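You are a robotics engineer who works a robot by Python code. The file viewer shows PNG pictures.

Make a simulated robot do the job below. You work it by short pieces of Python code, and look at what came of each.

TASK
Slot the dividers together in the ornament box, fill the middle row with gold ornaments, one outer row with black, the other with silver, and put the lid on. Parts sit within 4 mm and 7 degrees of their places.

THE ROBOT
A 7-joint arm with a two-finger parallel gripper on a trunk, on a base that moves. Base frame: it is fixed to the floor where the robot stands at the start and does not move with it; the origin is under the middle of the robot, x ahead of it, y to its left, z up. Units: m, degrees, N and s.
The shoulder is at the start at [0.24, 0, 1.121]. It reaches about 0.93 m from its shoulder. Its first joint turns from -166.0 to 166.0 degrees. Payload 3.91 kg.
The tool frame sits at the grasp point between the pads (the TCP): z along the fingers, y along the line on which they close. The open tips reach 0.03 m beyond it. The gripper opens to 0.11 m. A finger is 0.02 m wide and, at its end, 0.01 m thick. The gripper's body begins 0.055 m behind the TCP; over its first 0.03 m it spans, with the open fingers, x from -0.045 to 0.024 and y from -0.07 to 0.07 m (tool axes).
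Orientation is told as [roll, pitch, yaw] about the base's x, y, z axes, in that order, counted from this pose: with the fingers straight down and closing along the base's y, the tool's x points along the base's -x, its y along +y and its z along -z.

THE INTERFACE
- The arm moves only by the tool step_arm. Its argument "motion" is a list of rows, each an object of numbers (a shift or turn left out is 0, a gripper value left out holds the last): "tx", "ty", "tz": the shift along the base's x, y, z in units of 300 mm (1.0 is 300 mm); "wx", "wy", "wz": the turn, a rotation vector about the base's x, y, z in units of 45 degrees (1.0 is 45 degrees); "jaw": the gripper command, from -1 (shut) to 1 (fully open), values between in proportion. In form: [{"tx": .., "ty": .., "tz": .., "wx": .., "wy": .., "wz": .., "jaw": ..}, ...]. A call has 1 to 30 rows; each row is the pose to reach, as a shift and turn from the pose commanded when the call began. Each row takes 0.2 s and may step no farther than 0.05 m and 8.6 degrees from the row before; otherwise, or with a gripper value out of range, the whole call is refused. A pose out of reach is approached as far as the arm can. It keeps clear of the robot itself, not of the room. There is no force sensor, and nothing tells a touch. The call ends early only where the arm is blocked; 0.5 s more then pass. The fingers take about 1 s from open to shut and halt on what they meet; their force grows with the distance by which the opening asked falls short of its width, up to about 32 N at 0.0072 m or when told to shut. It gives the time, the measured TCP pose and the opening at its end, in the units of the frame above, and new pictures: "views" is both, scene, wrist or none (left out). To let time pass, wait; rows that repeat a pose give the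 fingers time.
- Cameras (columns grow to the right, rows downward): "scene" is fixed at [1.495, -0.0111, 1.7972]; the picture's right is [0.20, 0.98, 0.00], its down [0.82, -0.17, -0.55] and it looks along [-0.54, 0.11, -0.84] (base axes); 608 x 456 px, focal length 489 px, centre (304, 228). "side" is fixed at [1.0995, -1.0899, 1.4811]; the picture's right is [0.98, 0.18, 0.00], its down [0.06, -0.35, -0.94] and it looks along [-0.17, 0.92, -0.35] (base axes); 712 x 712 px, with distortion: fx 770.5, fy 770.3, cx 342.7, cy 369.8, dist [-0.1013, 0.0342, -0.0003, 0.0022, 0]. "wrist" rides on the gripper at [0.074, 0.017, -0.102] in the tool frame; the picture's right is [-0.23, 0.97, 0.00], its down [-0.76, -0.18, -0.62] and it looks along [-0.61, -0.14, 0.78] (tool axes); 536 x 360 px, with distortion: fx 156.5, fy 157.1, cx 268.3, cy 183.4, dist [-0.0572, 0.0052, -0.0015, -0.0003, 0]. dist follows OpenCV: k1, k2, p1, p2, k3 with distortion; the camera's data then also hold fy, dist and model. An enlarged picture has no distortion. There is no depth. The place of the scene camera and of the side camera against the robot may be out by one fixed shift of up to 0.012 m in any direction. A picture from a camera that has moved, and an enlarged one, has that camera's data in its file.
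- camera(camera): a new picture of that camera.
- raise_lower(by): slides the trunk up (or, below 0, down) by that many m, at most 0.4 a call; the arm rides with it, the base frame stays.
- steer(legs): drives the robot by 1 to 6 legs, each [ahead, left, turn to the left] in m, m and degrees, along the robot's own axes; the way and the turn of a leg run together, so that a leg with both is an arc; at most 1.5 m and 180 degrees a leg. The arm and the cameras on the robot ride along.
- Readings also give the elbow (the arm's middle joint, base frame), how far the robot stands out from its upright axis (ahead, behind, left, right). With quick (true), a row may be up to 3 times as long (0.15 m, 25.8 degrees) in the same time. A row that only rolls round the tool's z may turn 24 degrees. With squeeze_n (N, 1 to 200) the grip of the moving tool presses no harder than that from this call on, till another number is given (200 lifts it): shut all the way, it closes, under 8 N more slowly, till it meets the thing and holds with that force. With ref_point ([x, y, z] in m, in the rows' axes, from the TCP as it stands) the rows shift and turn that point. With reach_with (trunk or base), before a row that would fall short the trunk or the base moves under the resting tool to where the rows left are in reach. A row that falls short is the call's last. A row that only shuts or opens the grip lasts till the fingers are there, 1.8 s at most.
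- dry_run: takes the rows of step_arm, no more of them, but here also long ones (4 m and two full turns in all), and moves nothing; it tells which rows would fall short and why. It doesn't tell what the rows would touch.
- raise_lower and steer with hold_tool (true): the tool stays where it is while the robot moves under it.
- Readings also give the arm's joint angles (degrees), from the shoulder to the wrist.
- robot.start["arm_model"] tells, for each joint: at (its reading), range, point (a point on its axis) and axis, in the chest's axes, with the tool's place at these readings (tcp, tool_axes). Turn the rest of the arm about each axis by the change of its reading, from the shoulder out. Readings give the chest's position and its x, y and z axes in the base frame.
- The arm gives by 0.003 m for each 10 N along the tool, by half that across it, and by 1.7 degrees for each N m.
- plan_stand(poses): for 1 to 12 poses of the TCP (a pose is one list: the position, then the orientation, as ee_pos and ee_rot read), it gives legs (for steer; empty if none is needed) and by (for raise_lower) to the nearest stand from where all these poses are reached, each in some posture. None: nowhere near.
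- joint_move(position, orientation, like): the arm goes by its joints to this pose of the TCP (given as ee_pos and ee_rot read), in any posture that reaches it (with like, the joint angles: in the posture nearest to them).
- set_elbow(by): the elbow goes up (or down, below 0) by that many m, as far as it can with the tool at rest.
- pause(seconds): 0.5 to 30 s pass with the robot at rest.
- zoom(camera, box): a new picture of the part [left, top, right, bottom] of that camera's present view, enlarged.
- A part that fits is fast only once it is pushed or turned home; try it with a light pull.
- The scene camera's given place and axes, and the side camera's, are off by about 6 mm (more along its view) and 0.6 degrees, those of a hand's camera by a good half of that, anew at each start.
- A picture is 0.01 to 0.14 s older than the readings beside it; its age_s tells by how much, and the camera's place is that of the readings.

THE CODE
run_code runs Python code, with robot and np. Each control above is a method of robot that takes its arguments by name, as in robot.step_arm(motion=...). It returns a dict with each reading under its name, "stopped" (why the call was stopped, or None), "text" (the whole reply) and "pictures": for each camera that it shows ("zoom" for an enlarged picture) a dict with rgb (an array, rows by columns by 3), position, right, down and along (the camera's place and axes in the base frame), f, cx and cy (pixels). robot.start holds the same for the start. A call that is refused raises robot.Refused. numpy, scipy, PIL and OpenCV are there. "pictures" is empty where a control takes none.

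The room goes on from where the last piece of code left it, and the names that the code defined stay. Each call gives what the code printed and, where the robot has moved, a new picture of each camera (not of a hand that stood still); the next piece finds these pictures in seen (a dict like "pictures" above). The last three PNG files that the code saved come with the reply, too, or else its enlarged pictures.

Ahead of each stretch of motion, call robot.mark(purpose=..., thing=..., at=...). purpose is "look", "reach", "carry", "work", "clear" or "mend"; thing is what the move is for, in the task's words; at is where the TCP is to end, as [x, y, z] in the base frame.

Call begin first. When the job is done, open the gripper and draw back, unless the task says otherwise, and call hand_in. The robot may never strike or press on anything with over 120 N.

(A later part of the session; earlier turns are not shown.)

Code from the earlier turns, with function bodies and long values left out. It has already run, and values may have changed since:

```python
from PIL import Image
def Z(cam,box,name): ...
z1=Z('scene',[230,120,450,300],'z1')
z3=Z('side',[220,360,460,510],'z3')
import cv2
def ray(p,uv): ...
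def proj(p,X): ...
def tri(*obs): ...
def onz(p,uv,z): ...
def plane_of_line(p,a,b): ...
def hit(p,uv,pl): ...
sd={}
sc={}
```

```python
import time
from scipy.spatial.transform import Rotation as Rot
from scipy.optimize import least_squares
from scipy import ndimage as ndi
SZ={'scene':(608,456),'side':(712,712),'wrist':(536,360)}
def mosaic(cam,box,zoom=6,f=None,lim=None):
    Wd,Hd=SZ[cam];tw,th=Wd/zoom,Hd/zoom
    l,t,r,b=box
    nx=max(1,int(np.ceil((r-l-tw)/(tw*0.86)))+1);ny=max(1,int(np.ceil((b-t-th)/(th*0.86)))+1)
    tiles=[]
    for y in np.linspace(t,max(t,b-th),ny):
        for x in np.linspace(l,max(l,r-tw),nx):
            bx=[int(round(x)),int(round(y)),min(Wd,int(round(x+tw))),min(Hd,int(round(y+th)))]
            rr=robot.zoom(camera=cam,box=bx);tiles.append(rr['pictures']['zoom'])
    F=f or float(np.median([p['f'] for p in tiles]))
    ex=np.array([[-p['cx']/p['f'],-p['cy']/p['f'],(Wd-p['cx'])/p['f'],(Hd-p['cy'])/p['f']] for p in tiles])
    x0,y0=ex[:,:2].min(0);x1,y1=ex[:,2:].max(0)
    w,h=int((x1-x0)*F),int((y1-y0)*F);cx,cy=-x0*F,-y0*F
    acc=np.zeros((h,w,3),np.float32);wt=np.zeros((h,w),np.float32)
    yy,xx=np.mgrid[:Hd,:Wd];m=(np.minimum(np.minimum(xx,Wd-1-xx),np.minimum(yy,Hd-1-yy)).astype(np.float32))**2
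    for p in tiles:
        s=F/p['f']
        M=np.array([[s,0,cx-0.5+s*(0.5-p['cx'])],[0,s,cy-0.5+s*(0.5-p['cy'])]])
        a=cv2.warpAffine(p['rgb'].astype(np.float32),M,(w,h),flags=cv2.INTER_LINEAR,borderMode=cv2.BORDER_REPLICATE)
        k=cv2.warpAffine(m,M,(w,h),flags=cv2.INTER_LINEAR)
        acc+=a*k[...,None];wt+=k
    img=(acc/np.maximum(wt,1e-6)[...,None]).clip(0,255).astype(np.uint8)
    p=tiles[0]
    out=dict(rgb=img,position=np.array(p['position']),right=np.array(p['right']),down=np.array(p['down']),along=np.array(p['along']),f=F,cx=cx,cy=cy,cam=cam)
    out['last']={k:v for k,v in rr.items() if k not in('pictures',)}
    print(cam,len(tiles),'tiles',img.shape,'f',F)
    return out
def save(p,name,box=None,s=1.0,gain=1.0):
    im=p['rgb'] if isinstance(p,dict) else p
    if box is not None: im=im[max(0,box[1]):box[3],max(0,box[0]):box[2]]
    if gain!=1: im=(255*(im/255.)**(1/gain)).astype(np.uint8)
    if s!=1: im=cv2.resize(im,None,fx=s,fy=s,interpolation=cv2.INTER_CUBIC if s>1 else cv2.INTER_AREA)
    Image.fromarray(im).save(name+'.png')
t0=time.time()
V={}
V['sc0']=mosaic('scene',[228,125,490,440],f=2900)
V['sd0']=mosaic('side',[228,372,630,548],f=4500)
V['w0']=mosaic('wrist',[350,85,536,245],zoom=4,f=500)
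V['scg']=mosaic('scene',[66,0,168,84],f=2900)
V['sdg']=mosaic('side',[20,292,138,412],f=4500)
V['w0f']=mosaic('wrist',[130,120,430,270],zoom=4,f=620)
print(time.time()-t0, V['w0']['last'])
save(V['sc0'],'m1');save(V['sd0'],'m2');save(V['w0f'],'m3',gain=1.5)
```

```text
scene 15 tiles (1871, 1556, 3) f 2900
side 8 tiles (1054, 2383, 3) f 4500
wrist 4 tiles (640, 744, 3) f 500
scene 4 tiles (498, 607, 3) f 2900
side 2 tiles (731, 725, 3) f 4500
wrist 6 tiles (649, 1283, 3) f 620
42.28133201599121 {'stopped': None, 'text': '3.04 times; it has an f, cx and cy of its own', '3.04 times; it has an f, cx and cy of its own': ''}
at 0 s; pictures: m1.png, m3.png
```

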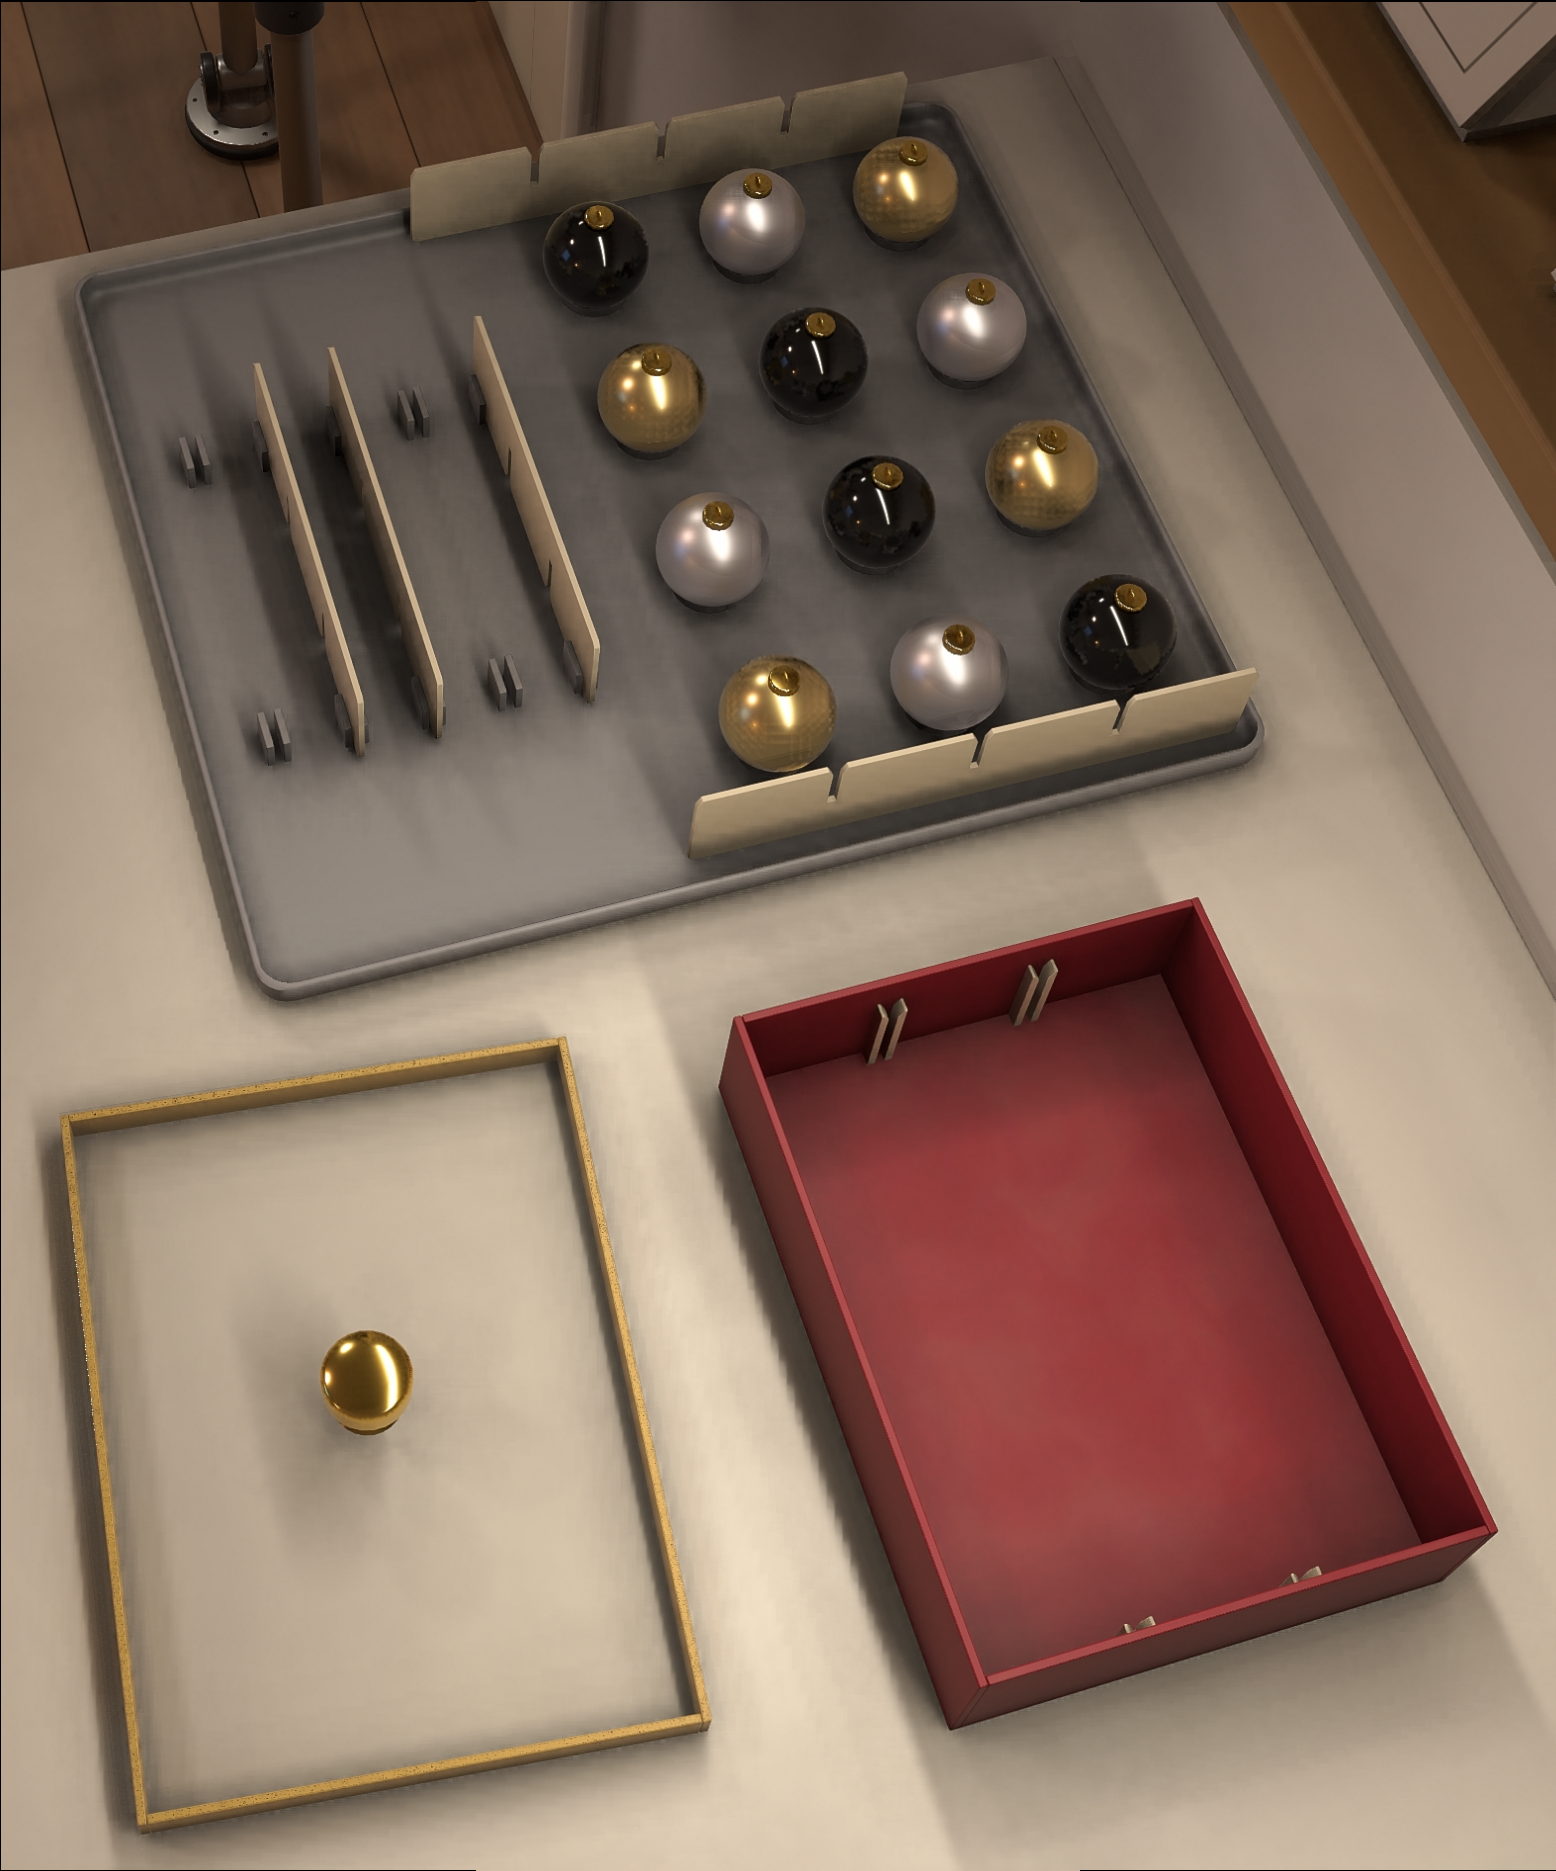

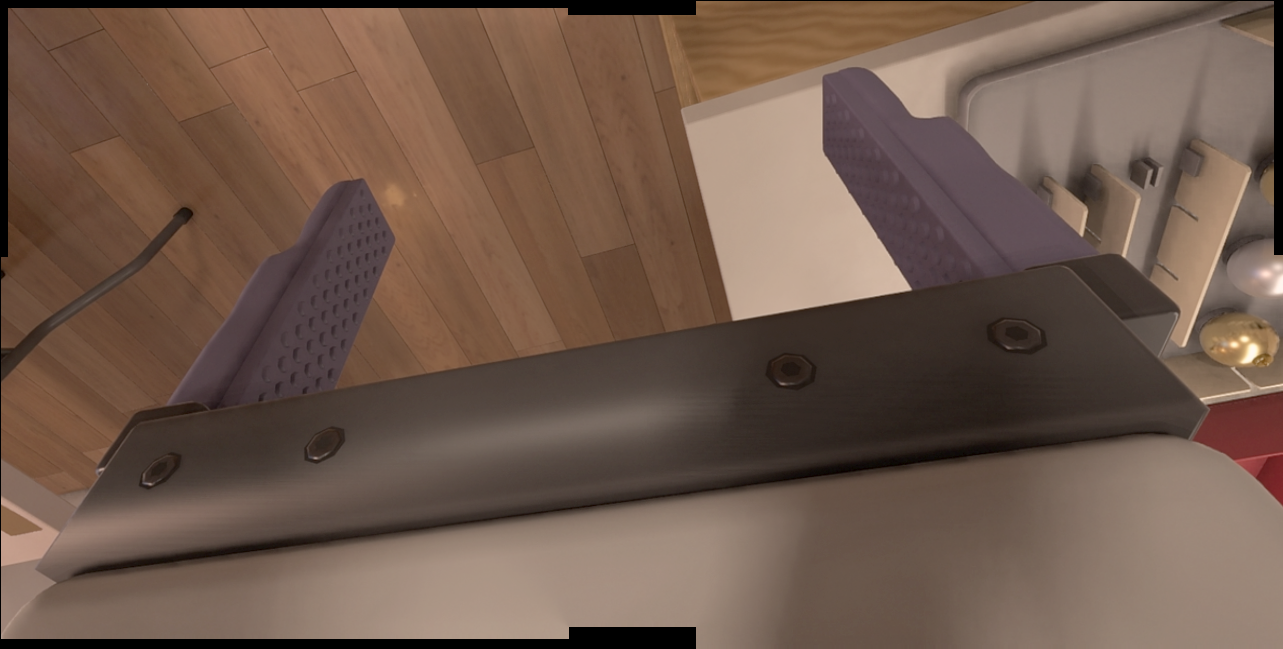

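```python
save(V['w0'],'m4',s=2,gain=1.3)
save(V['sd0'],'m5',box=[0,0,1300,800],gain=1.2)
save(V['sd0'],'m6',box=[1300,0,2383,1054],gain=1.2)
```

```text
at 0 s; pictures: m4.png, m5.png, m6.png
```

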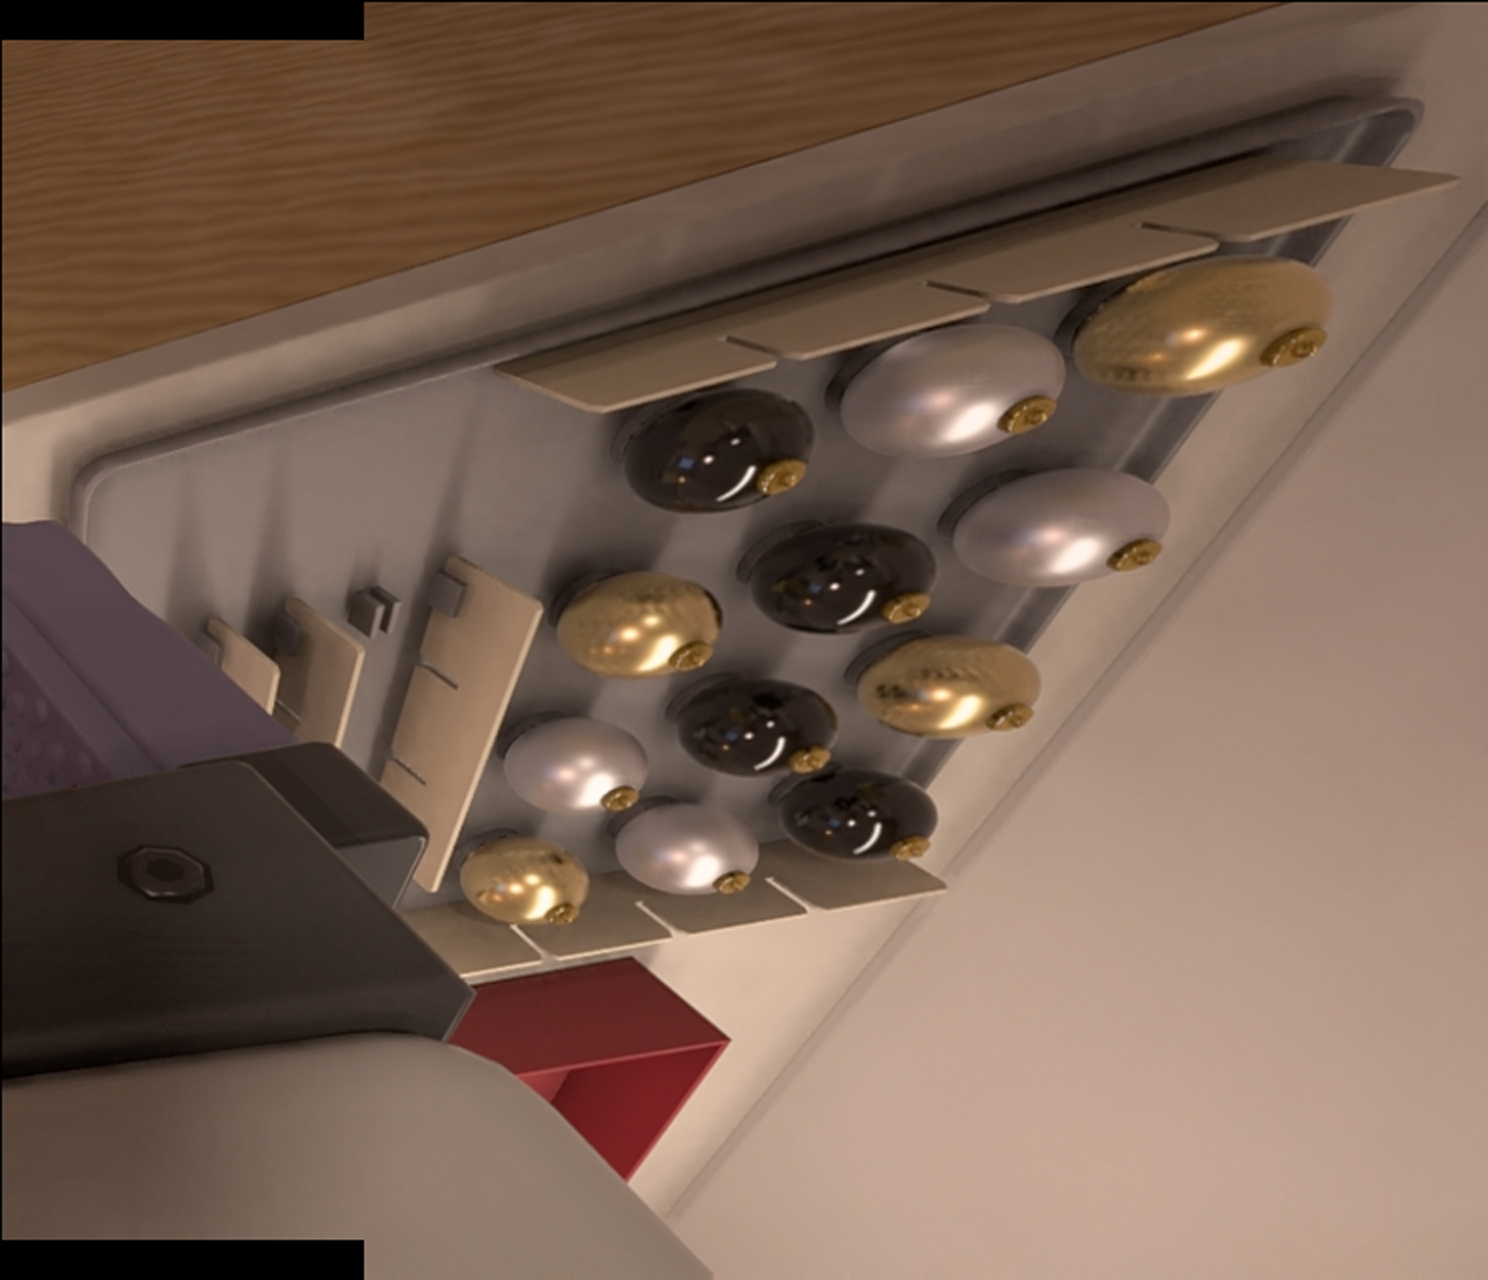

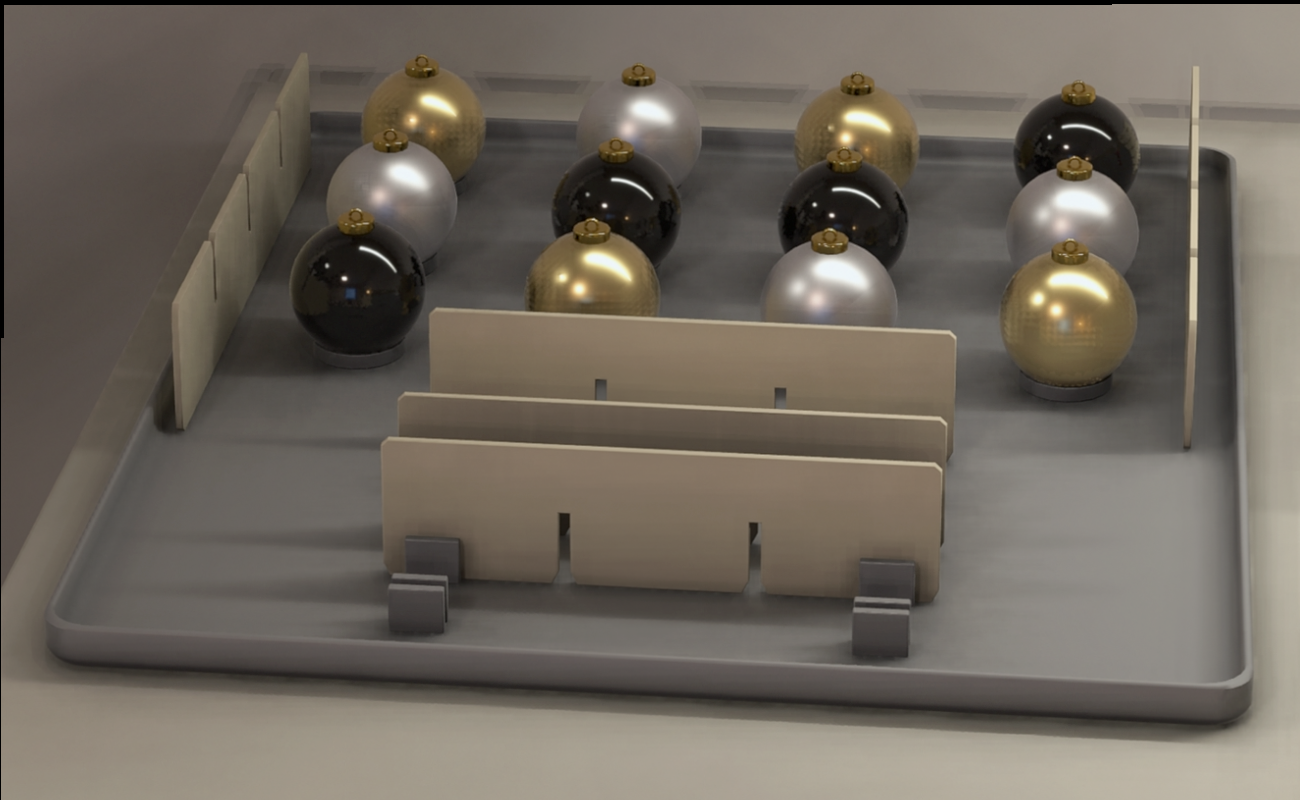

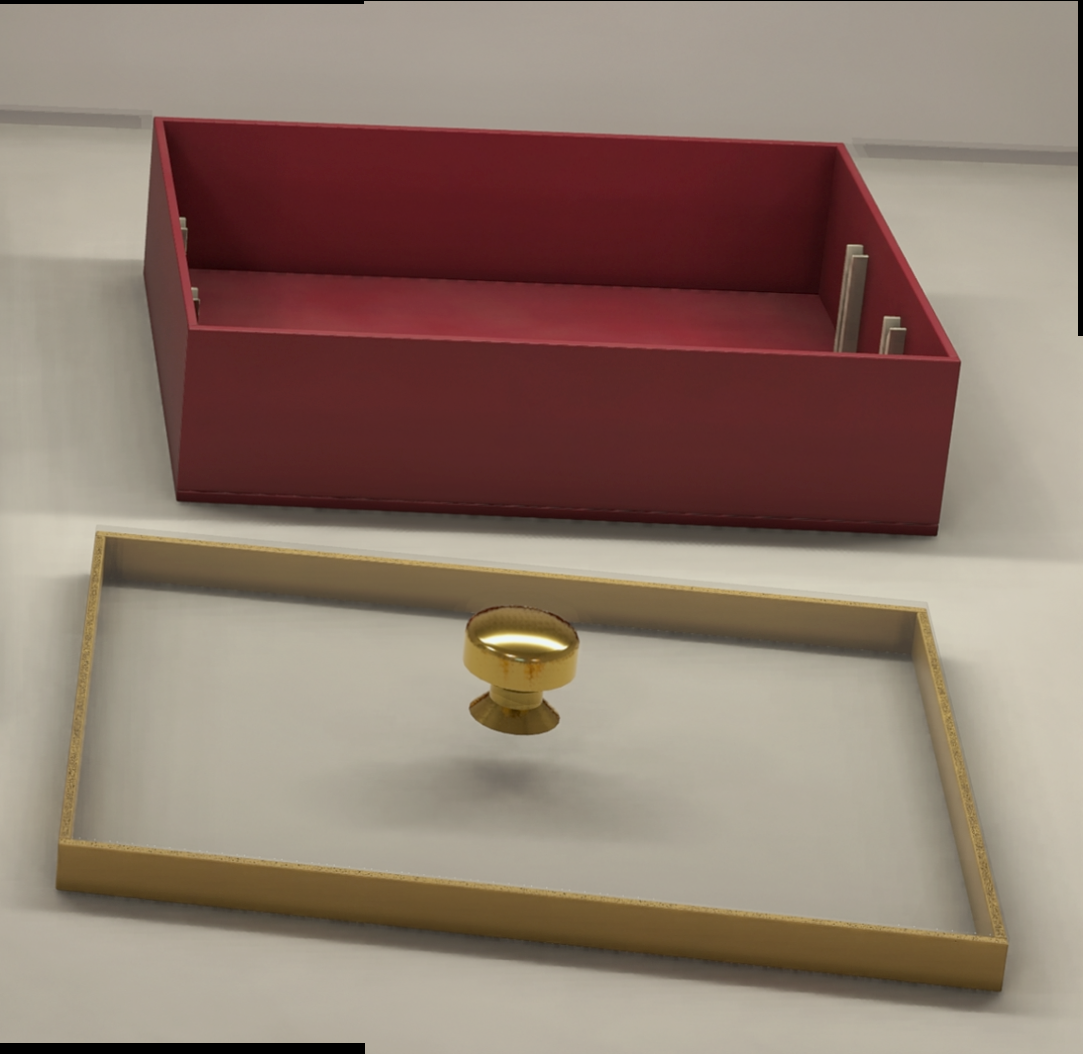

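```python
P={};PR={}
def par(n,v,s=None):
    P[n]=v
    if s is not None: PR[n]=(v,s)
for c,sp,sr in (('scene',0.008,0.009),('side',0.008,0.009),('wrist',0.003,0.005)):
    for i in range(3): par(f'{c}.t{i}',0.,sp);par(f'{c}.r{i}',0.,sr)
def addpose(pid,sp=0.0004,sr=0.001):
    for i in range(3): par(f'{pid}.t{i}',0.,sp);par(f'{pid}.r{i}',0.,sr)
def rv(v): return cv2.Rodrigues(np.array(v,float))[0]
def camof(v,P):
    c=v['cam'];R=np.stack([v['right'],v['down'],v['along']],1)
    if '_R' not in v:
        u,s,vt=np.linalg.svd(R);v['_R']=u@vt
    R=v['_R'];o=v['position']+R@np.array([P[f'{c}.t{i}'] for i in range(3)]);R=R@rv([P[f'{c}.r{i}'] for i in range(3)])
    if v.get('pid'):
        q=v['pid'];o=o+np.array([P[f'{q}.t{i}'] for i in range(3)]);R=rv([P[f'{q}.r{i}'] for i in range(3)])@R
    return o,R
def cor(v,P_=None):
    o,R=camof(v,P_ or P);w=dict(v);w.update(position=o,right=R[:,0],down=R[:,1],along=R[:,2]);return w
par('zt',0.858,0.02);par('tf',0.003,0.003)
par('box.x',1.219);par('box.y',0.253);par('box.a',0.068);par('bL',0.111);par('bW',0.083);par('bH',0.057);par('bt',0.003,0.001);par('bf',0.003,0.001)
par('lid.x',1.203);par('lid.y',0.02);par('lid.a',-0.034);par('lL',0.1155);par('lW',0.087);par('lH',0.015);par('lt',0.003,0.001)
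for n,x,y,a in (('L1',0.7106,0.238,1.633),('L2',1.0196,0.279,1.636),('S1',0.882,0.0596,0.068),('S2',0.880,0.089,0.068),('S3',0.876,0.148,0.068)):
    par(n+'.x',x,0.03);par(n+'.y',y,0.03);par(n+'.a',a,0.05)
par('dL',0.1065,0.003);par('dS',0.080,0.003);par('dH',0.043,0.003);par('dt',0.00125,0.0005);par('pitch',0.054,0.002);par('dsl',0.002,0.001);par('dsd',0.021,0.002)
par('br',0.0208,0.002);par('bz',0.022,0.004);par('capz',0.024,0.003)
def W_(P,o,l,zb):
    a=P[o+'.a'];c,s=np.cos(a),np.sin(a)
    return np.array([P[o+'.x']+c*l[0]-s*l[1],P[o+'.y']+s*l[0]+c*l[1],zb+l[2]])
def boxp(sx,sy,top=1,inner=0,o='box'):
    return lambda P:W_(P,o,(sx*(P['bL']-inner*P['bt']),sy*(P['bW']-inner*P['bt']),P['bH'] if top else inner*P['bf']),P['zt'])
def lidp(sx,sy,top=1,inner=0):
    return lambda P:W_(P,'lid',(sx*(P['lL']-inner*P['lt']),sy*(P['lW']-inner*P['lt']),P['lH']*top),P['zt'])
def ballp(n,cap=0): return lambda P:np.array([P[n+'.x'],P[n+'.y'],P['zt']+P['tf']+P['bz']+cap*P['capz']])
def toolR(rot): return Rot.from_euler('xyz',rot,degrees=True).as_matrix()@np.diag([-1.,1,-1])
OBS=[]
def resid(P,obs=None,detail=False):
    cams={};out=[];det=[]
    for ob in (obs or OBS):
        k,vn=ob[0],ob[1];v=V[vn]
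        if vn not in cams: cams[vn]=camof(v,P)
        o,R=cams[vn]
        if k=='p':
            c=(ob[2](P)-o)@R;r=np.array([v['cx']+v['f']*c[0]/c[2],v['cy']+v['f']*c[1]/c[2]])-ob[3]
        elif k=='e':
            n=np.cross((ob[2][0](P)-o)@R,(ob[2][1](P)-o)@R);n=n/np.hypot(n[0],n[1]);u=ob[3]
            r=n[0]*(u[:,0]-v['cx'])+n[1]*(u[:,1]-v['cy'])+n[2]*v['f']
        elif k=='s':
            c=(ob[2](P)-o)@R;D_=np.linalg.norm(c);u=ob[3]
            d=np.c_[(u[:,0]-v['cx'])/v['f'],(u[:,1]-v['cy'])/v['f'],np.ones(len(u))];d/=np.linalg.norm(d,axis=1)[:,None]
            r=(np.arccos(d@c/D_)-np.arcsin(P['br']/D_))*v['f']
        out.append(r/ob[4]);det.append(r)
    if detail: return det
    return np.concatenate(out)
def solve(free=None,obs=None,verbose=True):
    names=free or list(P);x0=np.array([P[n] for n in names]);pn=[n for n in names if n in PR]
    def fun(x):
        Q=dict(P);Q.update(zip(names,x))
        r=resid(Q,obs);r=np.sign(r)*np.sqrt(8*(np.sqrt(1+r*r/4)-1))
        return np.r_[r,[(Q[n]-PR[n][0])/PR[n][1] for n in pn]]
    s=least_squares(fun,x0,x_scale=1e-3,diff_step=None,max_nfev=25)
    P.update(zip(names,s.x))
    C=np.linalg.pinv(s.jac.T@s.jac);SD.update(zip(names,np.sqrt(np.diag(C))))
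    if verbose: print('cost',2*s.cost,'n',len(s.fun))
SD={}
def show(*pre):
    for p_ in pre:
        print('  '.join(f'{n}={P[n]*(57.296 if n.endswith(".a") or ".r" in n else 1000):.2f}±{SD.get(n,0)*(57.296 if n.endswith(".a") or ".r" in n else 1000):.2f}' for n in P if n.startswith(p_)))
def pt(vn,fn,uv,s=1.5,tag=''): OBS.append(('p',vn,fn,np.array(uv,float),s,tag))
addpose('p0');V['w0']['pid']='p0'
# balls: column i (along u), row j (along v)
COL={(0,0):'K',(0,1):'S',(0,2):'G',(1,0):'G',(1,1):'K',(1,2):'S',(2,0):'S',(2,1):'K',(2,2):'G',(3,0):'G',(3,1):'S',(3,2):'K'}
capsc={(0,0):(599,215),(0,1):(757,184),(0,2):(913,151),(1,0):(656,360),(1,1):(820,323),(1,2):(981,290),(2,0):(718,514),(2,1):(888,474),(2,2):(1052,438),(3,0):(784,680),(3,1):(959,637),(3,2):(1131,596)}
capsd={(0,0):(356,219),(0,1):(390,137),(0,2):(421,64),(1,0):(592,228),(1,1):(616,148),(1,2):(639,73),(2,0):(829,238),(2,1):(845,157),(2,2):(857,81),(3,0):(1070,249),(3,1):(1074,166),(3,2):(1078,90)}
capw={(0,0):(785,478),(0,1):(1032,416),(0,2):(1299,348),(1,0):(694,656),(1,1):(909,608),(1,2):(1140,555),(2,0):(622,799),(2,1):(812,761),(2,2):(1013,717),(3,0):(564,914),(3,1):(734,883),(3,2):(913,849)}
for k in COL:
    n='o%d%d'%k;X=onz(V['sc0'],capsc[k],0.907);par(n+'.x',X[0],0.05);par(n+'.y',X[1],0.05)
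    pt('sc0',ballp(n,1),capsc[k],2,'cap');pt('sd0',ballp(n,1),capsd[k],2,'cap');pt('w0',ballp(n,1),np.array(capw[k])/2,1.5,'cap')
for f_,uv in [(boxp(-1,-1),(735,1017)),(boxp(-1,1),(1198,898)),(boxp(1,1),(1497,1530)),(boxp(1,-1),(980,1688)),(boxp(-1,-1,0),(719,1087)),(boxp(1,-1,0),(951,1729)),(boxp(1,1,0),(1444,1580)),
  (lidp(-1,-1),(61,1115)),(lidp(-1,1),(566,1037)),(lidp(1,1),(711,1720)),(lidp(1,-1),(139,1824))]: pt('sc0',f_,uv,tag='c')
for f_,uv in [(boxp(-1,-1),(189,328)),(boxp(-1,1),(154,117)),(boxp(1,1),(844,143)),(boxp(1,-1),(960,361)),(boxp(-1,-1,0),(177,500)),(boxp(1,-1,0),(937,535)),(boxp(-1,1,0),(143,273)),
  (lidp(-1,-1),(59,843)),(lidp(-1,1),(96,532)),(lidp(1,1),(928,609)),(lidp(1,-1),(1007,942)),(lidp(-1,-1,0),(57,889)),(lidp(1,-1,0),(1002,991))]: pt('sd0',f_,(uv[0]+1300,uv[1]),tag='c')
pt('w0',boxp(-1,1),(731/2,1040/2),1);pt('w0',boxp(-1,1,0),(633/2,958/2),1)
solve();show('scene','side','wrist','z','t','b','l','cap')
for ob,r in zip(OBS,resid(P,detail=True)):
    if np.abs(r).max()>2: print(ob[1],ob[3],r)
save(V['scg'],'m1',s=2,gain=1.8);save(V['sdg'],'m2',s=1.5,gain=1.8)
```

```text
cost 27.66885586372792 n 202
scene.t0=1.07±5.00  scene.r0=-0.31±0.15  scene.t1=2.67±4.61  scene.r1=0.16±0.22  scene.t2=-8.63±5.34  scene.r2=-0.78±0.20
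side.t0=-0.47±4.79  side.r0=0.03±0.08  side.t1=-0.53±3.93  side.r1=-0.21±0.20  side.t2=11.41±5.61  side.r2=-0.16±0.09
wrist.t0=-1.74±2.72  wrist.r0=0.37±0.17  wrist.t1=-0.57±2.84  wrist.r1=-0.27±0.19  wrist.t2=-0.16±2.72  wrist.r2=0.16±0.22
zt=854.44±4.58
tf=3.24±2.58
box.x=1218.87±4.40  box.y=263.72±4.81  box.a=4.78±0.22  bL=112.33±0.66  bW=84.57±0.56  bH=57.15±0.47  bt=3.00±1.00  bf=3.00±1.00  br=20.80±2.00  bz=22.43±2.92
lid.x=1205.44±4.06  lid.y=27.89±3.97  lid.a=-1.15±0.22  lL=116.34±0.68  lW=88.46±0.57  lH=13.47±0.36  lt=3.00±1.00
capz=24.24±2.58
at 0 s; pictures: m1.png, m2.png
```

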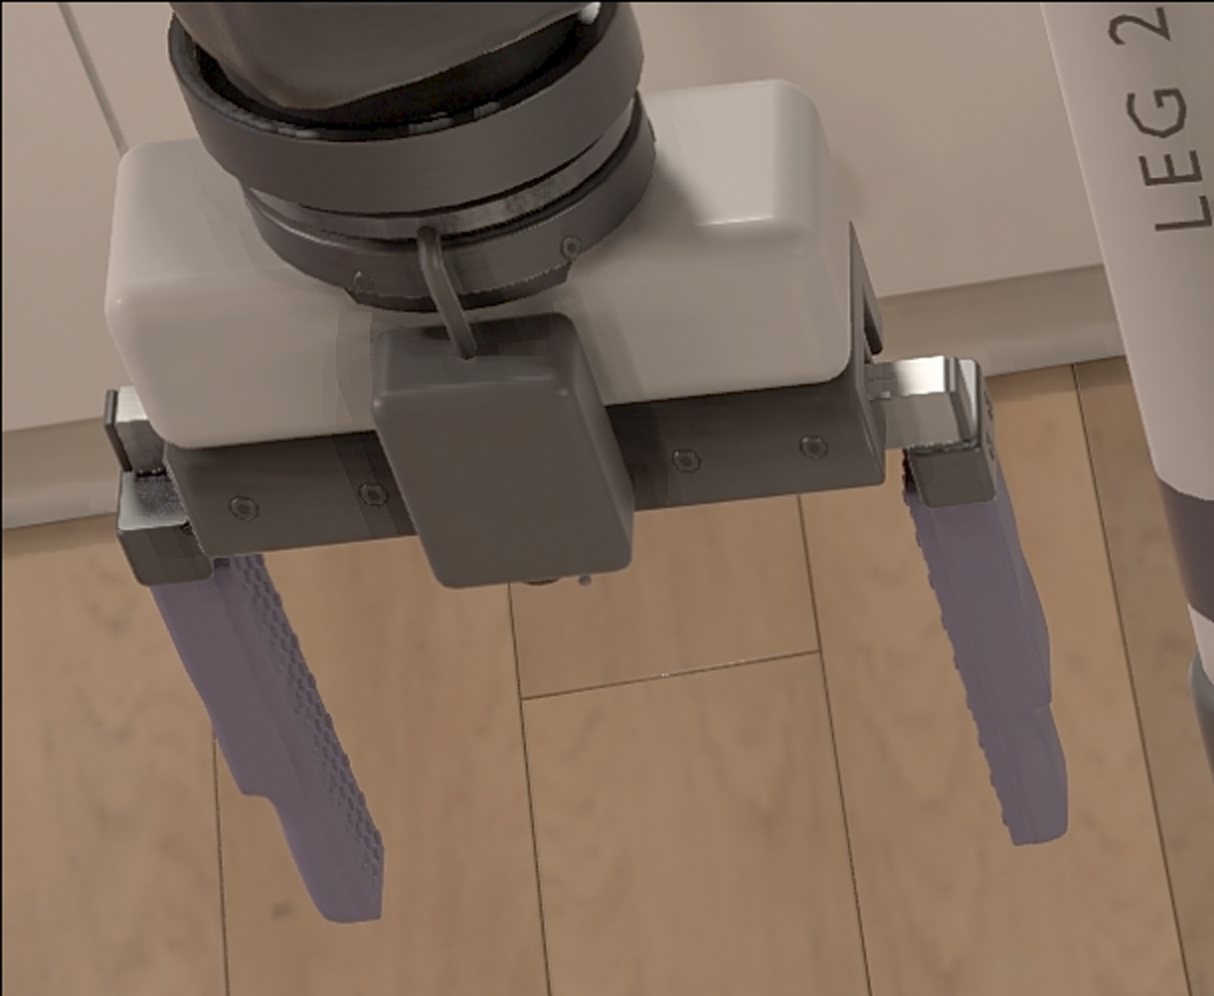

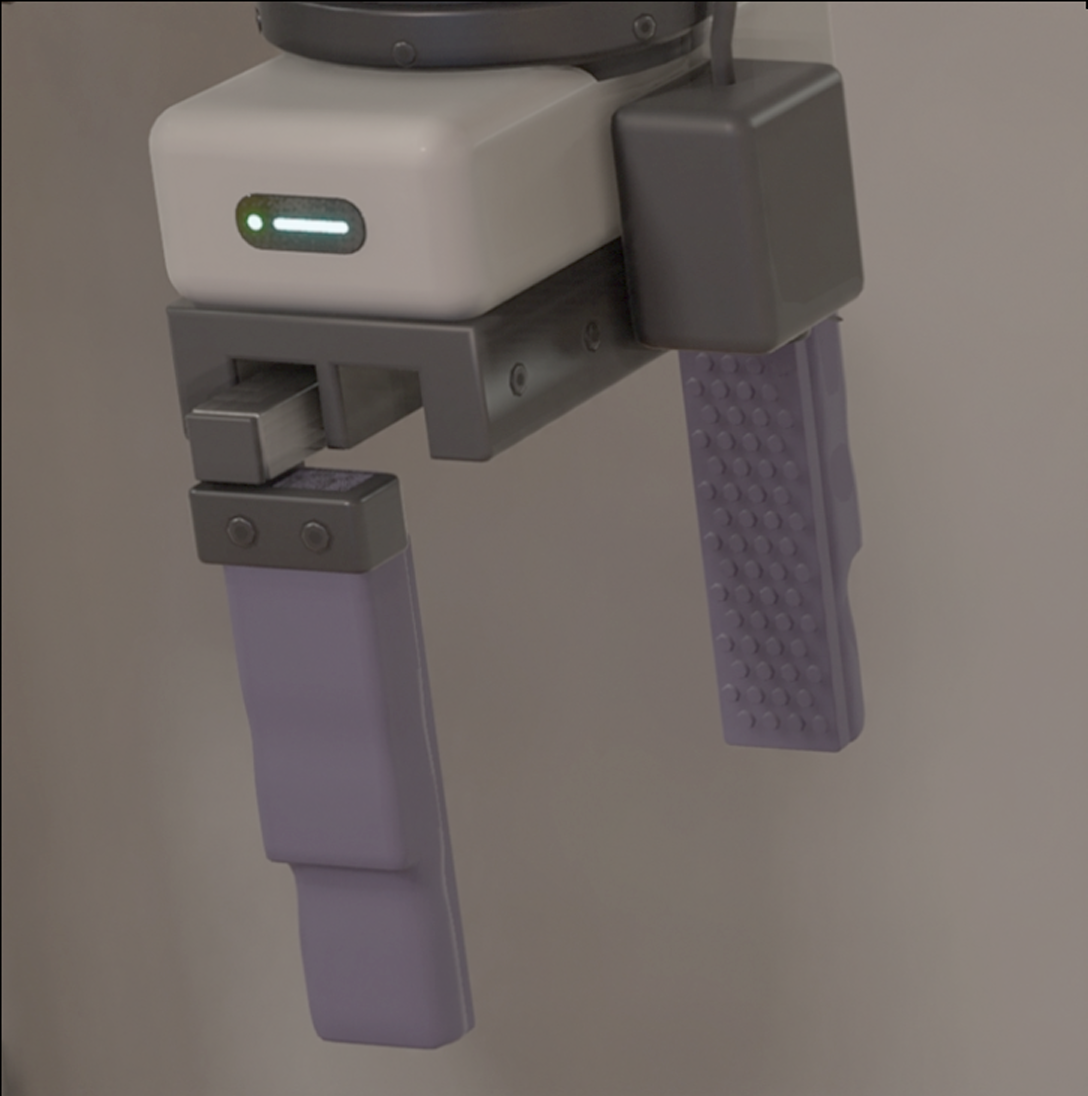

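```python
POSE={'p0':(np.array(robot.start['ee_pos']),toolR([0.05,0,0]),0.1102)}
par('g.xs',0.024,0.002);par('g.zs',-0.062,0.005);par('g.s1',0.025,0.01);par('g.s2',0.046,0.01);par('g.e',0.0005,0.0005);par('g.w',0.01,0.0005);par('g.tip',0.03,0.0007)
def toolp(pid,fl):
    def f(P):
        X,R,w=POSE[pid];c=X+R@np.array([0.074,0.017,-0.102])
        return c+np.array([P[f'{pid}.t{i}'] for i in range(3)])+rv([P[f'{pid}.r{i}'] for i in range(3)])@(X+R@np.array(fl(P,w))-c)
    return f
def screw(pid,sx,k): return toolp(pid,lambda P,w:(sx*P['g.xs'],np.sign(k)*P['g.s%d'%abs(k)],P['g.zs']))
def tip(pid,sx,sy): return toolp(pid,lambda P,w:(sx*P['g.w'],sy*(w/2+P['g.e']),P['g.tip']))
V['w0f']['pid']='p0'
for k,uv in zip((-2,-1,1,2),[(243,508),(373,494),(686,461),(813,447)]): pt('scg',screw('p0',-1,k),np.array(uv)/2,0.8,'g')
for k,uv in zip((-2,-1),[(519,380),(592,336)]): pt('sdg',screw('p0',-1,k),np.array(uv)/1.5,1,'g')
for k,uv in zip((-2,-1,1,2),[(160,470),(324,444),(791,371),(1017,335)]): pt('w0f',screw('p0',1,k),uv,1.5,'g')
for s,uv in [((-1,-1),(381,916)),((1,-1),(384,853)),((-1,1),(1014,844))]: pt('scg',tip('p0',*s),np.array(uv)/2,1.5,'g')
for s,uv in [((1,1),(727,744)),((-1,1),(839,751)),((-1,-1),(473,1029))]: pt('sdg',tip('p0',*s),np.array(uv)/1.5,1.5,'g')
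for s,uv in [((1,-1),(362,179)),((-1,-1),(395,240)),((1,1),(823,76)),((-1,1),(823,151))]: pt('w0f',tip('p0',*s),uv,1.5,'g')
solve();show('scene','side','wrist','z','t','b','l','cap','g.','p0')
for ob,r in zip(OBS,resid(P,detail=True)):
    if np.abs(r).max()>1.5*ob[4]: print(ob[1],ob[3],r)
```

```text
cost 39.64683552869488 n 249
scene.t0=0.44±2.96  scene.r0=-0.23±0.12  scene.t1=2.35±2.84  scene.r1=0.22±0.12  scene.t2=-9.15±4.59  scene.r2=-0.91±0.10
side.t0=3.56±2.48  side.r0=0.03±0.06  side.t1=-5.66±1.35  side.r1=-0.31±0.11  side.t2=14.87±4.37  side.r2=-0.17±0.07
wrist.t0=-0.24±0.16  wrist.r0=0.39±0.09  wrist.t1=2.61±0.49  wrist.r1=-0.18±0.08  wrist.t2=-1.47±0.84  wrist.r2=0.32±0.08
zt=860.47±1.58
tf=3.19±2.58
box.x=1218.90±2.85  box.y=263.56±2.48  box.a=4.87±0.13  bL=111.81±0.51  bW=84.19±0.43  bH=56.89±0.41  bt=3.00±1.00  bf=3.00±1.00  br=20.80±2.00  bz=22.34±2.92
lid.x=1205.93±2.69  lid.y=28.88±1.68  lid.a=-1.07±0.13  lL=115.82±0.52  lW=88.02±0.45  lH=13.38±0.35  lt=3.00±1.00
capz=24.19±2.58
g.xs=23.26±0.25  g.zs=-63.41±0.77  g.s1=25.10±0.16  g.s2=45.71±0.24  g.e=0.58±0.26  g.w=9.47±0.15  g.tip=30.23±0.67
p0.t0=-0.02±0.40  p0.r0=-0.02±0.05  p0.t1=-0.04±0.40  p0.r1=0.01±0.05  p0.t2=-0.02±0.40  p0.r2=-0.02±0.06
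at 0 s; pictures: none, as the robot has not moved
```

```python
def Rz(a): c,s=np.cos(a),np.sin(a);return np.array([[c,-s,0],[s,c,0],[0,0,1.]])
DIV={n:{'where':'tray'} for n in ('L1','L2','S1','S2','S3')}
for n in DIV: par(n+'.rx',0.,0.03 if n[0]=='S' else 0.002)
BALL={'o%d%d'%k:'tray' for k in COL}
def frame(P,o):
    "origin at the bottom centre"
    if o+'.z' in P: return np.array([P[o+'.x'],P[o+'.y'],P[o+'.z']]),Rz(P[o+'.a'])@rv([0,P[o+'.ry'],0])@rv([P[o+'.rx'],0,0])
    if o[0] in 'LS': return np.array([P[o+'.x'],P[o+'.y'],P['zt']+P['tf']]),Rz(P[o+'.a'])@rv([P[o+'.rx'],0,0])
    return np.array([P[o+'.x'],P[o+'.y'],P['zt']]),Rz(P[o+'.a'])
def lp(o,fl):
    def f(P):
        c,R=frame(P,o);return c+R@np.array(fl(P))
    return f
def dlen(P,o): return P['dL'] if o[0]=='L' else P['dS']
def solids(st):
    L=[]
    for o in st['rims']:
        c,R=frame(P,o);k='b' if o[0]=='b' else 'l';a,b,h,t=P[k+'L'],P[k+'W'],P[k+'H'],P[k+'t']
        for s in(-1,1):
            L.append((c+R@[0,s*(b-t/2),h/2],R,np.array([a,t/2,h/2])));L.append((c+R@[s*(a-t/2),0,h/2],R,np.array([t/2,b,h/2])))
    for o in st['divs']:
        c,R=frame(P,o);L.append((c+R@[0,0,P['dH']/2],R,np.array([dlen(P,o),P['dt'],P['dH']/2])))
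    if st.get('pose'):
        X,R,w=POSE[st['pose']]
        L.append((X+R@[0,0,-0.085],R,np.array([0.026,0.072,0.031])));L.append((X+R@[-0.03,0,-0.075],R,np.array([0.017,0.02,0.022])))
        if not st.get('wrist'): L.append((X+R@[0.0,0,-0.19],R,np.array([0.06,0.06,0.08])));L.append((X+R@[0.08,0.017,-0.115],R,np.array([0.025,0.025,0.025])))
        for s in(-1,1): L.append((X+R@[0,s*(w/2+0.008),-0.012],R,np.array([0.012,0.010,0.044])))
    return L
def visible(o,X,st,skip=None):
    d=X-o;Dn=np.linalg.norm(d,axis=1);d=d/Dn[:,None];ok=np.ones(len(X),bool)
    for c,R,h in solids(st):
        h=h-0.00015;oo=(o-c)@R;dd=d@R;dd=np.where(np.abs(dd)<1e-9,1e-9,dd)
        t1=(-h-oo)/dd;t2=(h-oo)/dd;tn=np.minimum(t1,t2).max(1);tf=np.maximum(t1,t2).min(1)
        ok&=~((tn<tf)&(tn<Dn-0.0003)&(tf>0))
    for n in st['balls']:
        if n==skip: continue
        for c,r in((ballp(n)(P),P['br']+0.001),(ballp(n,1)(P),0.008)):
            t=d@(c-o);ok&=~((np.linalg.norm(o+d*t[:,None]-c,axis=1)<r)&(t<Dn))
    return ok
def snap(v,U,N,sr,avg=3):
    if '_f' not in v: v['_f']=cv2.GaussianBlur(np.sqrt(v['rgb'].astype(np.float32)),(0,0),0.8);v['_m']=cv2.erode((v['rgb'].sum(2)>0).astype(np.uint8),np.ones((9,9)),borderValue=0)
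    s=np.arange(-sr-1,sr+1.01,0.25);T=np.c_[-N[:,1],N[:,0]];prof=0
    for a in np.linspace(-avg,avg,5):
        Q=U[:,None]+s[None,:,None]*N[:,None]+a*T[:,None]-0.5
        prof=prof+cv2.remap(v['_f'],Q[...,0].astype(np.float32),Q[...,1].astype(np.float32),cv2.INTER_CUBIC)/5
    g=np.linalg.norm(prof[:,4:]-prof[:,:-4],axis=2);sc_=s[2:-2];i=g.argmax(1);ok=(i>1)&(i<g.shape[1]-2);i=np.clip(i,2,g.shape[1]-3);r=np.arange(len(U))
    a,b,c=g[r,i-2],g[r,i],g[r,i+2];off=sc_[i]+0.5*np.clip(0.5*(a-c)/np.minimum(a-2*b+c,-1e-6),-1,1)
    H_,W__=v['_m'].shape;ins=(U[:,0]>0)&(U[:,0]<W__-1)&(U[:,1]>0)&(U[:,1]<H_-1)
    ins[ins]=v['_m'][U[ins,1].astype(int),U[ins,0].astype(int)]>0
    return off,ok&ins&(b>0.15),b
def edges_of(o,cam):
    E=[];c,R=frame(P,o);lc=(cam-c)@R
    def add(f1,f2,tag): E.append((lp(o,f1),lp(o,f2),o+':'+tag))
    if o[0] in 'bl':
        k=o[0]
        for inn in(0,1):
            for s in(-1,1):
                add(lambda P,s=s,inn=inn:(-P[k+'L']+.006,s*(P[k+'W']-inn*P[k+'t']),P[k+'H']),lambda P,s=s,inn=inn:(P[k+'L']-.006,s*(P[k+'W']-inn*P[k+'t']),P[k+'H']),f'topy{s}i{inn}')
                add(lambda P,s=s,inn=inn:(s*(P[k+'L']-inn*P[k+'t']),-P[k+'W']+.006,P[k+'H']),lambda P,s=s,inn=inn:(s*(P[k+'L']-inn*P[k+'t']),P[k+'W']-.006,P[k+'H']),f'topx{s}i{inn}')
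        for s in(-1,1):
            if s*lc[1]>P[k+'W']+0.03: add(lambda P,s=s:(-P[k+'L'],s*P[k+'W'],0),lambda P,s=s:(P[k+'L'],s*P[k+'W'],0),f'boty{s}')
            if s*lc[0]>P[k+'L']+0.03: add(lambda P,s=s:(s*P[k+'L'],-P[k+'W'],0),lambda P,s=s:(s*P[k+'L'],P[k+'W'],0),f'botx{s}')
            for t in(-1,1):
                if k=='b' and (s*lc[0]>P['bL'])!=(t*lc[1]>P['bW']): add(lambda P,s=s,t=t:(s*P['bL'],t*P['bW'],0.003),lambda P,s=s,t=t:(s*P['bL'],t*P['bW'],P['bH']-.003),f'v{s}{t}')
    else:
        sy=np.sign(lc[1]);ns=(-1,0,1) if o[0]=='L' else (-.5,.5)
        add(lambda P:(-dlen(P,o)+.004,-sy*P['dt'],P['dH']),lambda P:(dlen(P,o)-.004,-sy*P['dt'],P['dH']),'top')
        if abs(lc[1])>0.2*lc[2]: add(lambda P:(-dlen(P,o)+.004,sy*P['dt'],0),lambda P:(dlen(P,o)-.004,sy*P['dt'],0),'bot')
        for s in(-1,1):
            t=-sy if s*lc[0]>dlen(P,o) else sy
            add(lambda P,s=s,t=t:(s*dlen(P,o),t*P['dt'],.005),lambda P,s=s,t=t:(s*dlen(P,o),t*P['dt'],P['dH']-.004),f'end{s}')
    return E
def grab(vn,st,objs,sr=3,sig=0.7,keep=False,minn=6):
    global OBS
    v=V[vn];w=cor(v);o=w['position'];new=[]
    for ob in objs:
        if ob[0]=='o':
            c=ballp(ob)(P);d=c-o;Dn=np.linalg.norm(d);d/=Dn;e1=np.cross(d,[0.3,0.2,1]);e1/=np.linalg.norm(e1);e2=np.cross(d,e1);r=P['br']
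            if (c-o)@w['along']<0.04: continue
            th=np.linspace(0,2*np.pi,72,endpoint=False);rad=np.cos(th)[:,None]*e1+np.sin(th)[:,None]*e2
            X=c-d*r*r/Dn+rad*r*np.sqrt(1-r*r/Dn**2);U=proj(w,X);T=np.roll(U,-1,0)-np.roll(U,1,0);N=np.c_[T[:,1],-T[:,0]];N/=np.linalg.norm(N,axis=1)[:,None]
            off,ok,b=snap(v,U,N,sr,1.5);ok&=visible(o,X,st,ob)&(np.abs((X-c)[:,2]/r)<0.72)
            if ok.sum()>=12: new.append(('s',vn,ballp(ob),(U+off[:,None]*N)[ok],sig*np.sqrt(ok.sum()/4),ob+':sph'))
            continue
        for f1,f2,tag in edges_of(ob,o):
            A,B=f1(P),f2(P);n=60 if np.linalg.norm(A-B)>0.07 else 16
            t=(np.arange(n)+.5)/n;X=A+t[:,None]*(B-A);fr=(X-o)@w['along']>0.03
            if fr.sum()<minn: continue
            X=X[fr];U=proj(w,X);T=U[-1]-U[0];Ln=np.linalg.norm(T);T/=Ln;N=np.tile([-T[1],T[0]],(len(U),1))
            if Ln<12: continue
            off,ok,b=snap(v,U,N,sr,min(3,Ln/n));vis=visible(o,X,st);vis=ndi.binary_erosion(vis,border_value=1);ok&=vis
            if ok.sum()<max(minn,0.2*n): continue
            s=(U-U[0])@T;s_,f_=s[ok],off[ok];best=None;rng=np.random.default_rng(0)
            for _ in range(60):
                i,j=rng.choice(len(s_),2,replace=False)
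                if abs(s_[i]-s_[j])<0.25*np.ptp(s_): continue
                inl=np.abs(f_[i]+(f_[j]-f_[i])*(s_-s_[i])/(s_[j]-s_[i])-f_)<0.5
                if best is None or inl.sum()>best.sum(): best=inl
            if best is None or best.sum()<max(minn,0.55*ok.sum()): continue
            pf=np.polyfit(s_[best],f_[best],1);ss=np.percentile(s_[best],[12,88])
            new.append(('e',vn,(f1,f2),U[0]+ss[:,None]*T+np.polyval(pf,ss)[:,None]*N[0],sig*(1 if n==60 else 1.5)*(2 if 'bot' in tag else 1),tag))
    OBS=[b for b in OBS if not(b[1]==vn and b[0] in 'es' and b[5].split(':')[0] in objs)]+new
    return new
def overlay(vn,st,objs,name,box=None,s=1.0,gain=1.3,pts=True):
    v=V[vn];w=cor(v);im=(255*(v['rgb']/255.)**(1/gain)).astype(np.uint8);x0,y0=0,0
    if box is not None: x0,y0=max(0,box[0]),max(0,box[1]);im=im[y0:box[3],x0:box[2]]
    im=cv2.resize(im,None,fx=s,fy=s,interpolation=cv2.INTER_CUBIC if s>1 else cv2.INTER_AREA).copy()
    def dot(u,col,r=1):
        u=((np.array(u)-[x0,y0])*s-0.5)*16
        if np.abs(u).max()<1e6: cv2.circle(im,(int(u[0]),int(u[1])),int(r*16),col,-1,cv2.LINE_AA,4)
    for ob in objs:
        if ob[0]=='o':
            if (ballp(ob)(P)-w['position'])@w['along']>0.02: dot(proj(w,ballp(ob,1)(P))[0],(0,255,0),2)
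            continue
        for f1,f2,tag in edges_of(ob,w['position']):
            A,B=f1(P),f2(P);X=A+np.linspace(0,1,25 if np.linalg.norm(A-B)>0.07 else 7)[:,None]*(B-A);X=X[visible(w['position'],X,st)&((X-w['position'])@w['along']>0.02)]
            if len(X):
                for u in proj(w,X): dot(u,(0,255,0))
    if pts:
      for b in OBS:
        if b[1]==vn and b[0] in 'es':
            for u in b[3]: dot(u,(0,255,255),2 if b[0]=='e' else 1)
    Image.fromarray(im).save(name+'.png')
for z_,c in((z1,'scene'),(z3,'side')): z_['cam']=c
for n,a,b,a2,b2 in [('L1',(195,86),(110,318),(406,42),(178,194)),('L2',(318,353),(624,322),(556,297),(626,201)),('S1',(129,167),(216,390),(174,313),(498,402)),('S2',(161,161),(224,366),(208,303),(501,379)),('S3',(223,148),(240,323),(275,287),(505,335))]:
    A=tri((cor(z1),a),(cor(z3),b))[0];B=tri((cor(z1),a2),(cor(z3),b2))[0];print(n,A,B,np.linalg.norm(A-B))
    P[n+'.x'],P[n+'.y']=(A+B)[:2]/2;P[n+'.a']=np.arctan2(*(B-A)[1::-1])
ST0=dict(rims=['box','lid'],divs=list(DIV),balls=list(BALL))
ALL=['box','lid']+list(DIV)+list(BALL)
P['dH']=0.045;P['dS']=0.0808;P['dL']=0.108
for sr in(6,3):
    for vn in('sc0','sd0'): grab(vn,ST0,list(DIV)+list(BALL),sr);grab(vn,ST0,['box','lid'],2.5)
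    grab('w0',dict(ST0,pose='p0',wrist=1),ALL,2.5)
    solve()
show('scene','side','wrist','z','t','b','l','cap','d','L','S')
overlay('sc0',ST0,ALL,'m1');overlay('sd0',ST0,ALL,'m2',box=[0,0,1300,800])
```

```text
L1 [0.7195 0.1332 0.9093] [0.7031 0.3473 0.9084] 0.21470939328189678
L2 [1.0267 0.1795 0.9119] [1.0102 0.3934 0.9071] 0.21464481714504607
S1 [0.804  0.0562 0.9067] [0.9644 0.0697 0.9068] 0.1609047161274763
S2 [0.8018 0.0862 0.9069] [0.9614 0.0995 0.9073] 0.16010620723897961
S3 [0.7974 0.1451 0.9074] [0.9562 0.159  0.9075] 0.15940199693094848
cost 757.3974681603362 n 1975
cost 296.95396459692773 n 1978
scene.t0=0.93±2.46  scene.r0=-0.27±0.05  scene.t1=1.39±1.84  scene.r1=0.18±0.08  scene.t2=-8.32±4.37  scene.r2=-0.91±0.09
side.t0=3.38±2.27  side.r0=0.01±0.03  side.t1=-6.20±0.98  side.r1=-0.31±0.10  side.t2=15.40±4.21  side.r2=-0.21±0.04
wrist.t0=-0.22±0.15  wrist.r0=0.39±0.08  wrist.t1=2.61±0.48  wrist.r1=-0.18±0.07  wrist.t2=-1.41±0.82  wrist.r2=0.33±0.07
zt=860.88±1.41
tf=3.87±0.36
box.x=1218.60±2.75  box.y=262.97±2.35  box.a=4.92±0.11  bL=111.74±0.47  bW=84.20±0.37  bH=57.06±0.30  bt=2.58±0.08  bf=3.00±1.00  br=21.55±0.09  bz=21.87±0.31
lid.x=1205.66±2.59  lid.y=28.82±1.58  lid.a=-1.00±0.11  lL=115.85±0.49  lW=88.26±0.38  lH=13.32±0.18  lt=2.87±0.08
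capz=23.95±0.20
dL=107.86±0.49  dS=80.47±0.35  dH=43.47±0.36  dt=1.08±0.08  dsl=2.00±1.00  dsd=21.00±2.00
L1.x=710.70±1.04  L1.y=240.86±2.01  L1.a=94.35±0.12  L2.x=1018.48±2.01  L2.y=286.62±2.31  L2.a=94.15±0.12  L1.rx=0.03±0.11  L2.rx=-0.02±0.11
S1.x=883.58±1.36  S1.y=62.72±1.41  S1.a=4.73±0.15  S2.x=881.21±1.38  S2.y=92.41±1.52  S2.a=4.72±0.15  S3.x=876.40±1.40  S3.y=151.78±1.72  S3.a=4.72±0.15  S1.rx=-0.10±0.55  S2.rx=-0.12±0.56  S3.rx=-0.19±0.47
at 0 s; pictures: m1.png, m2.png
```

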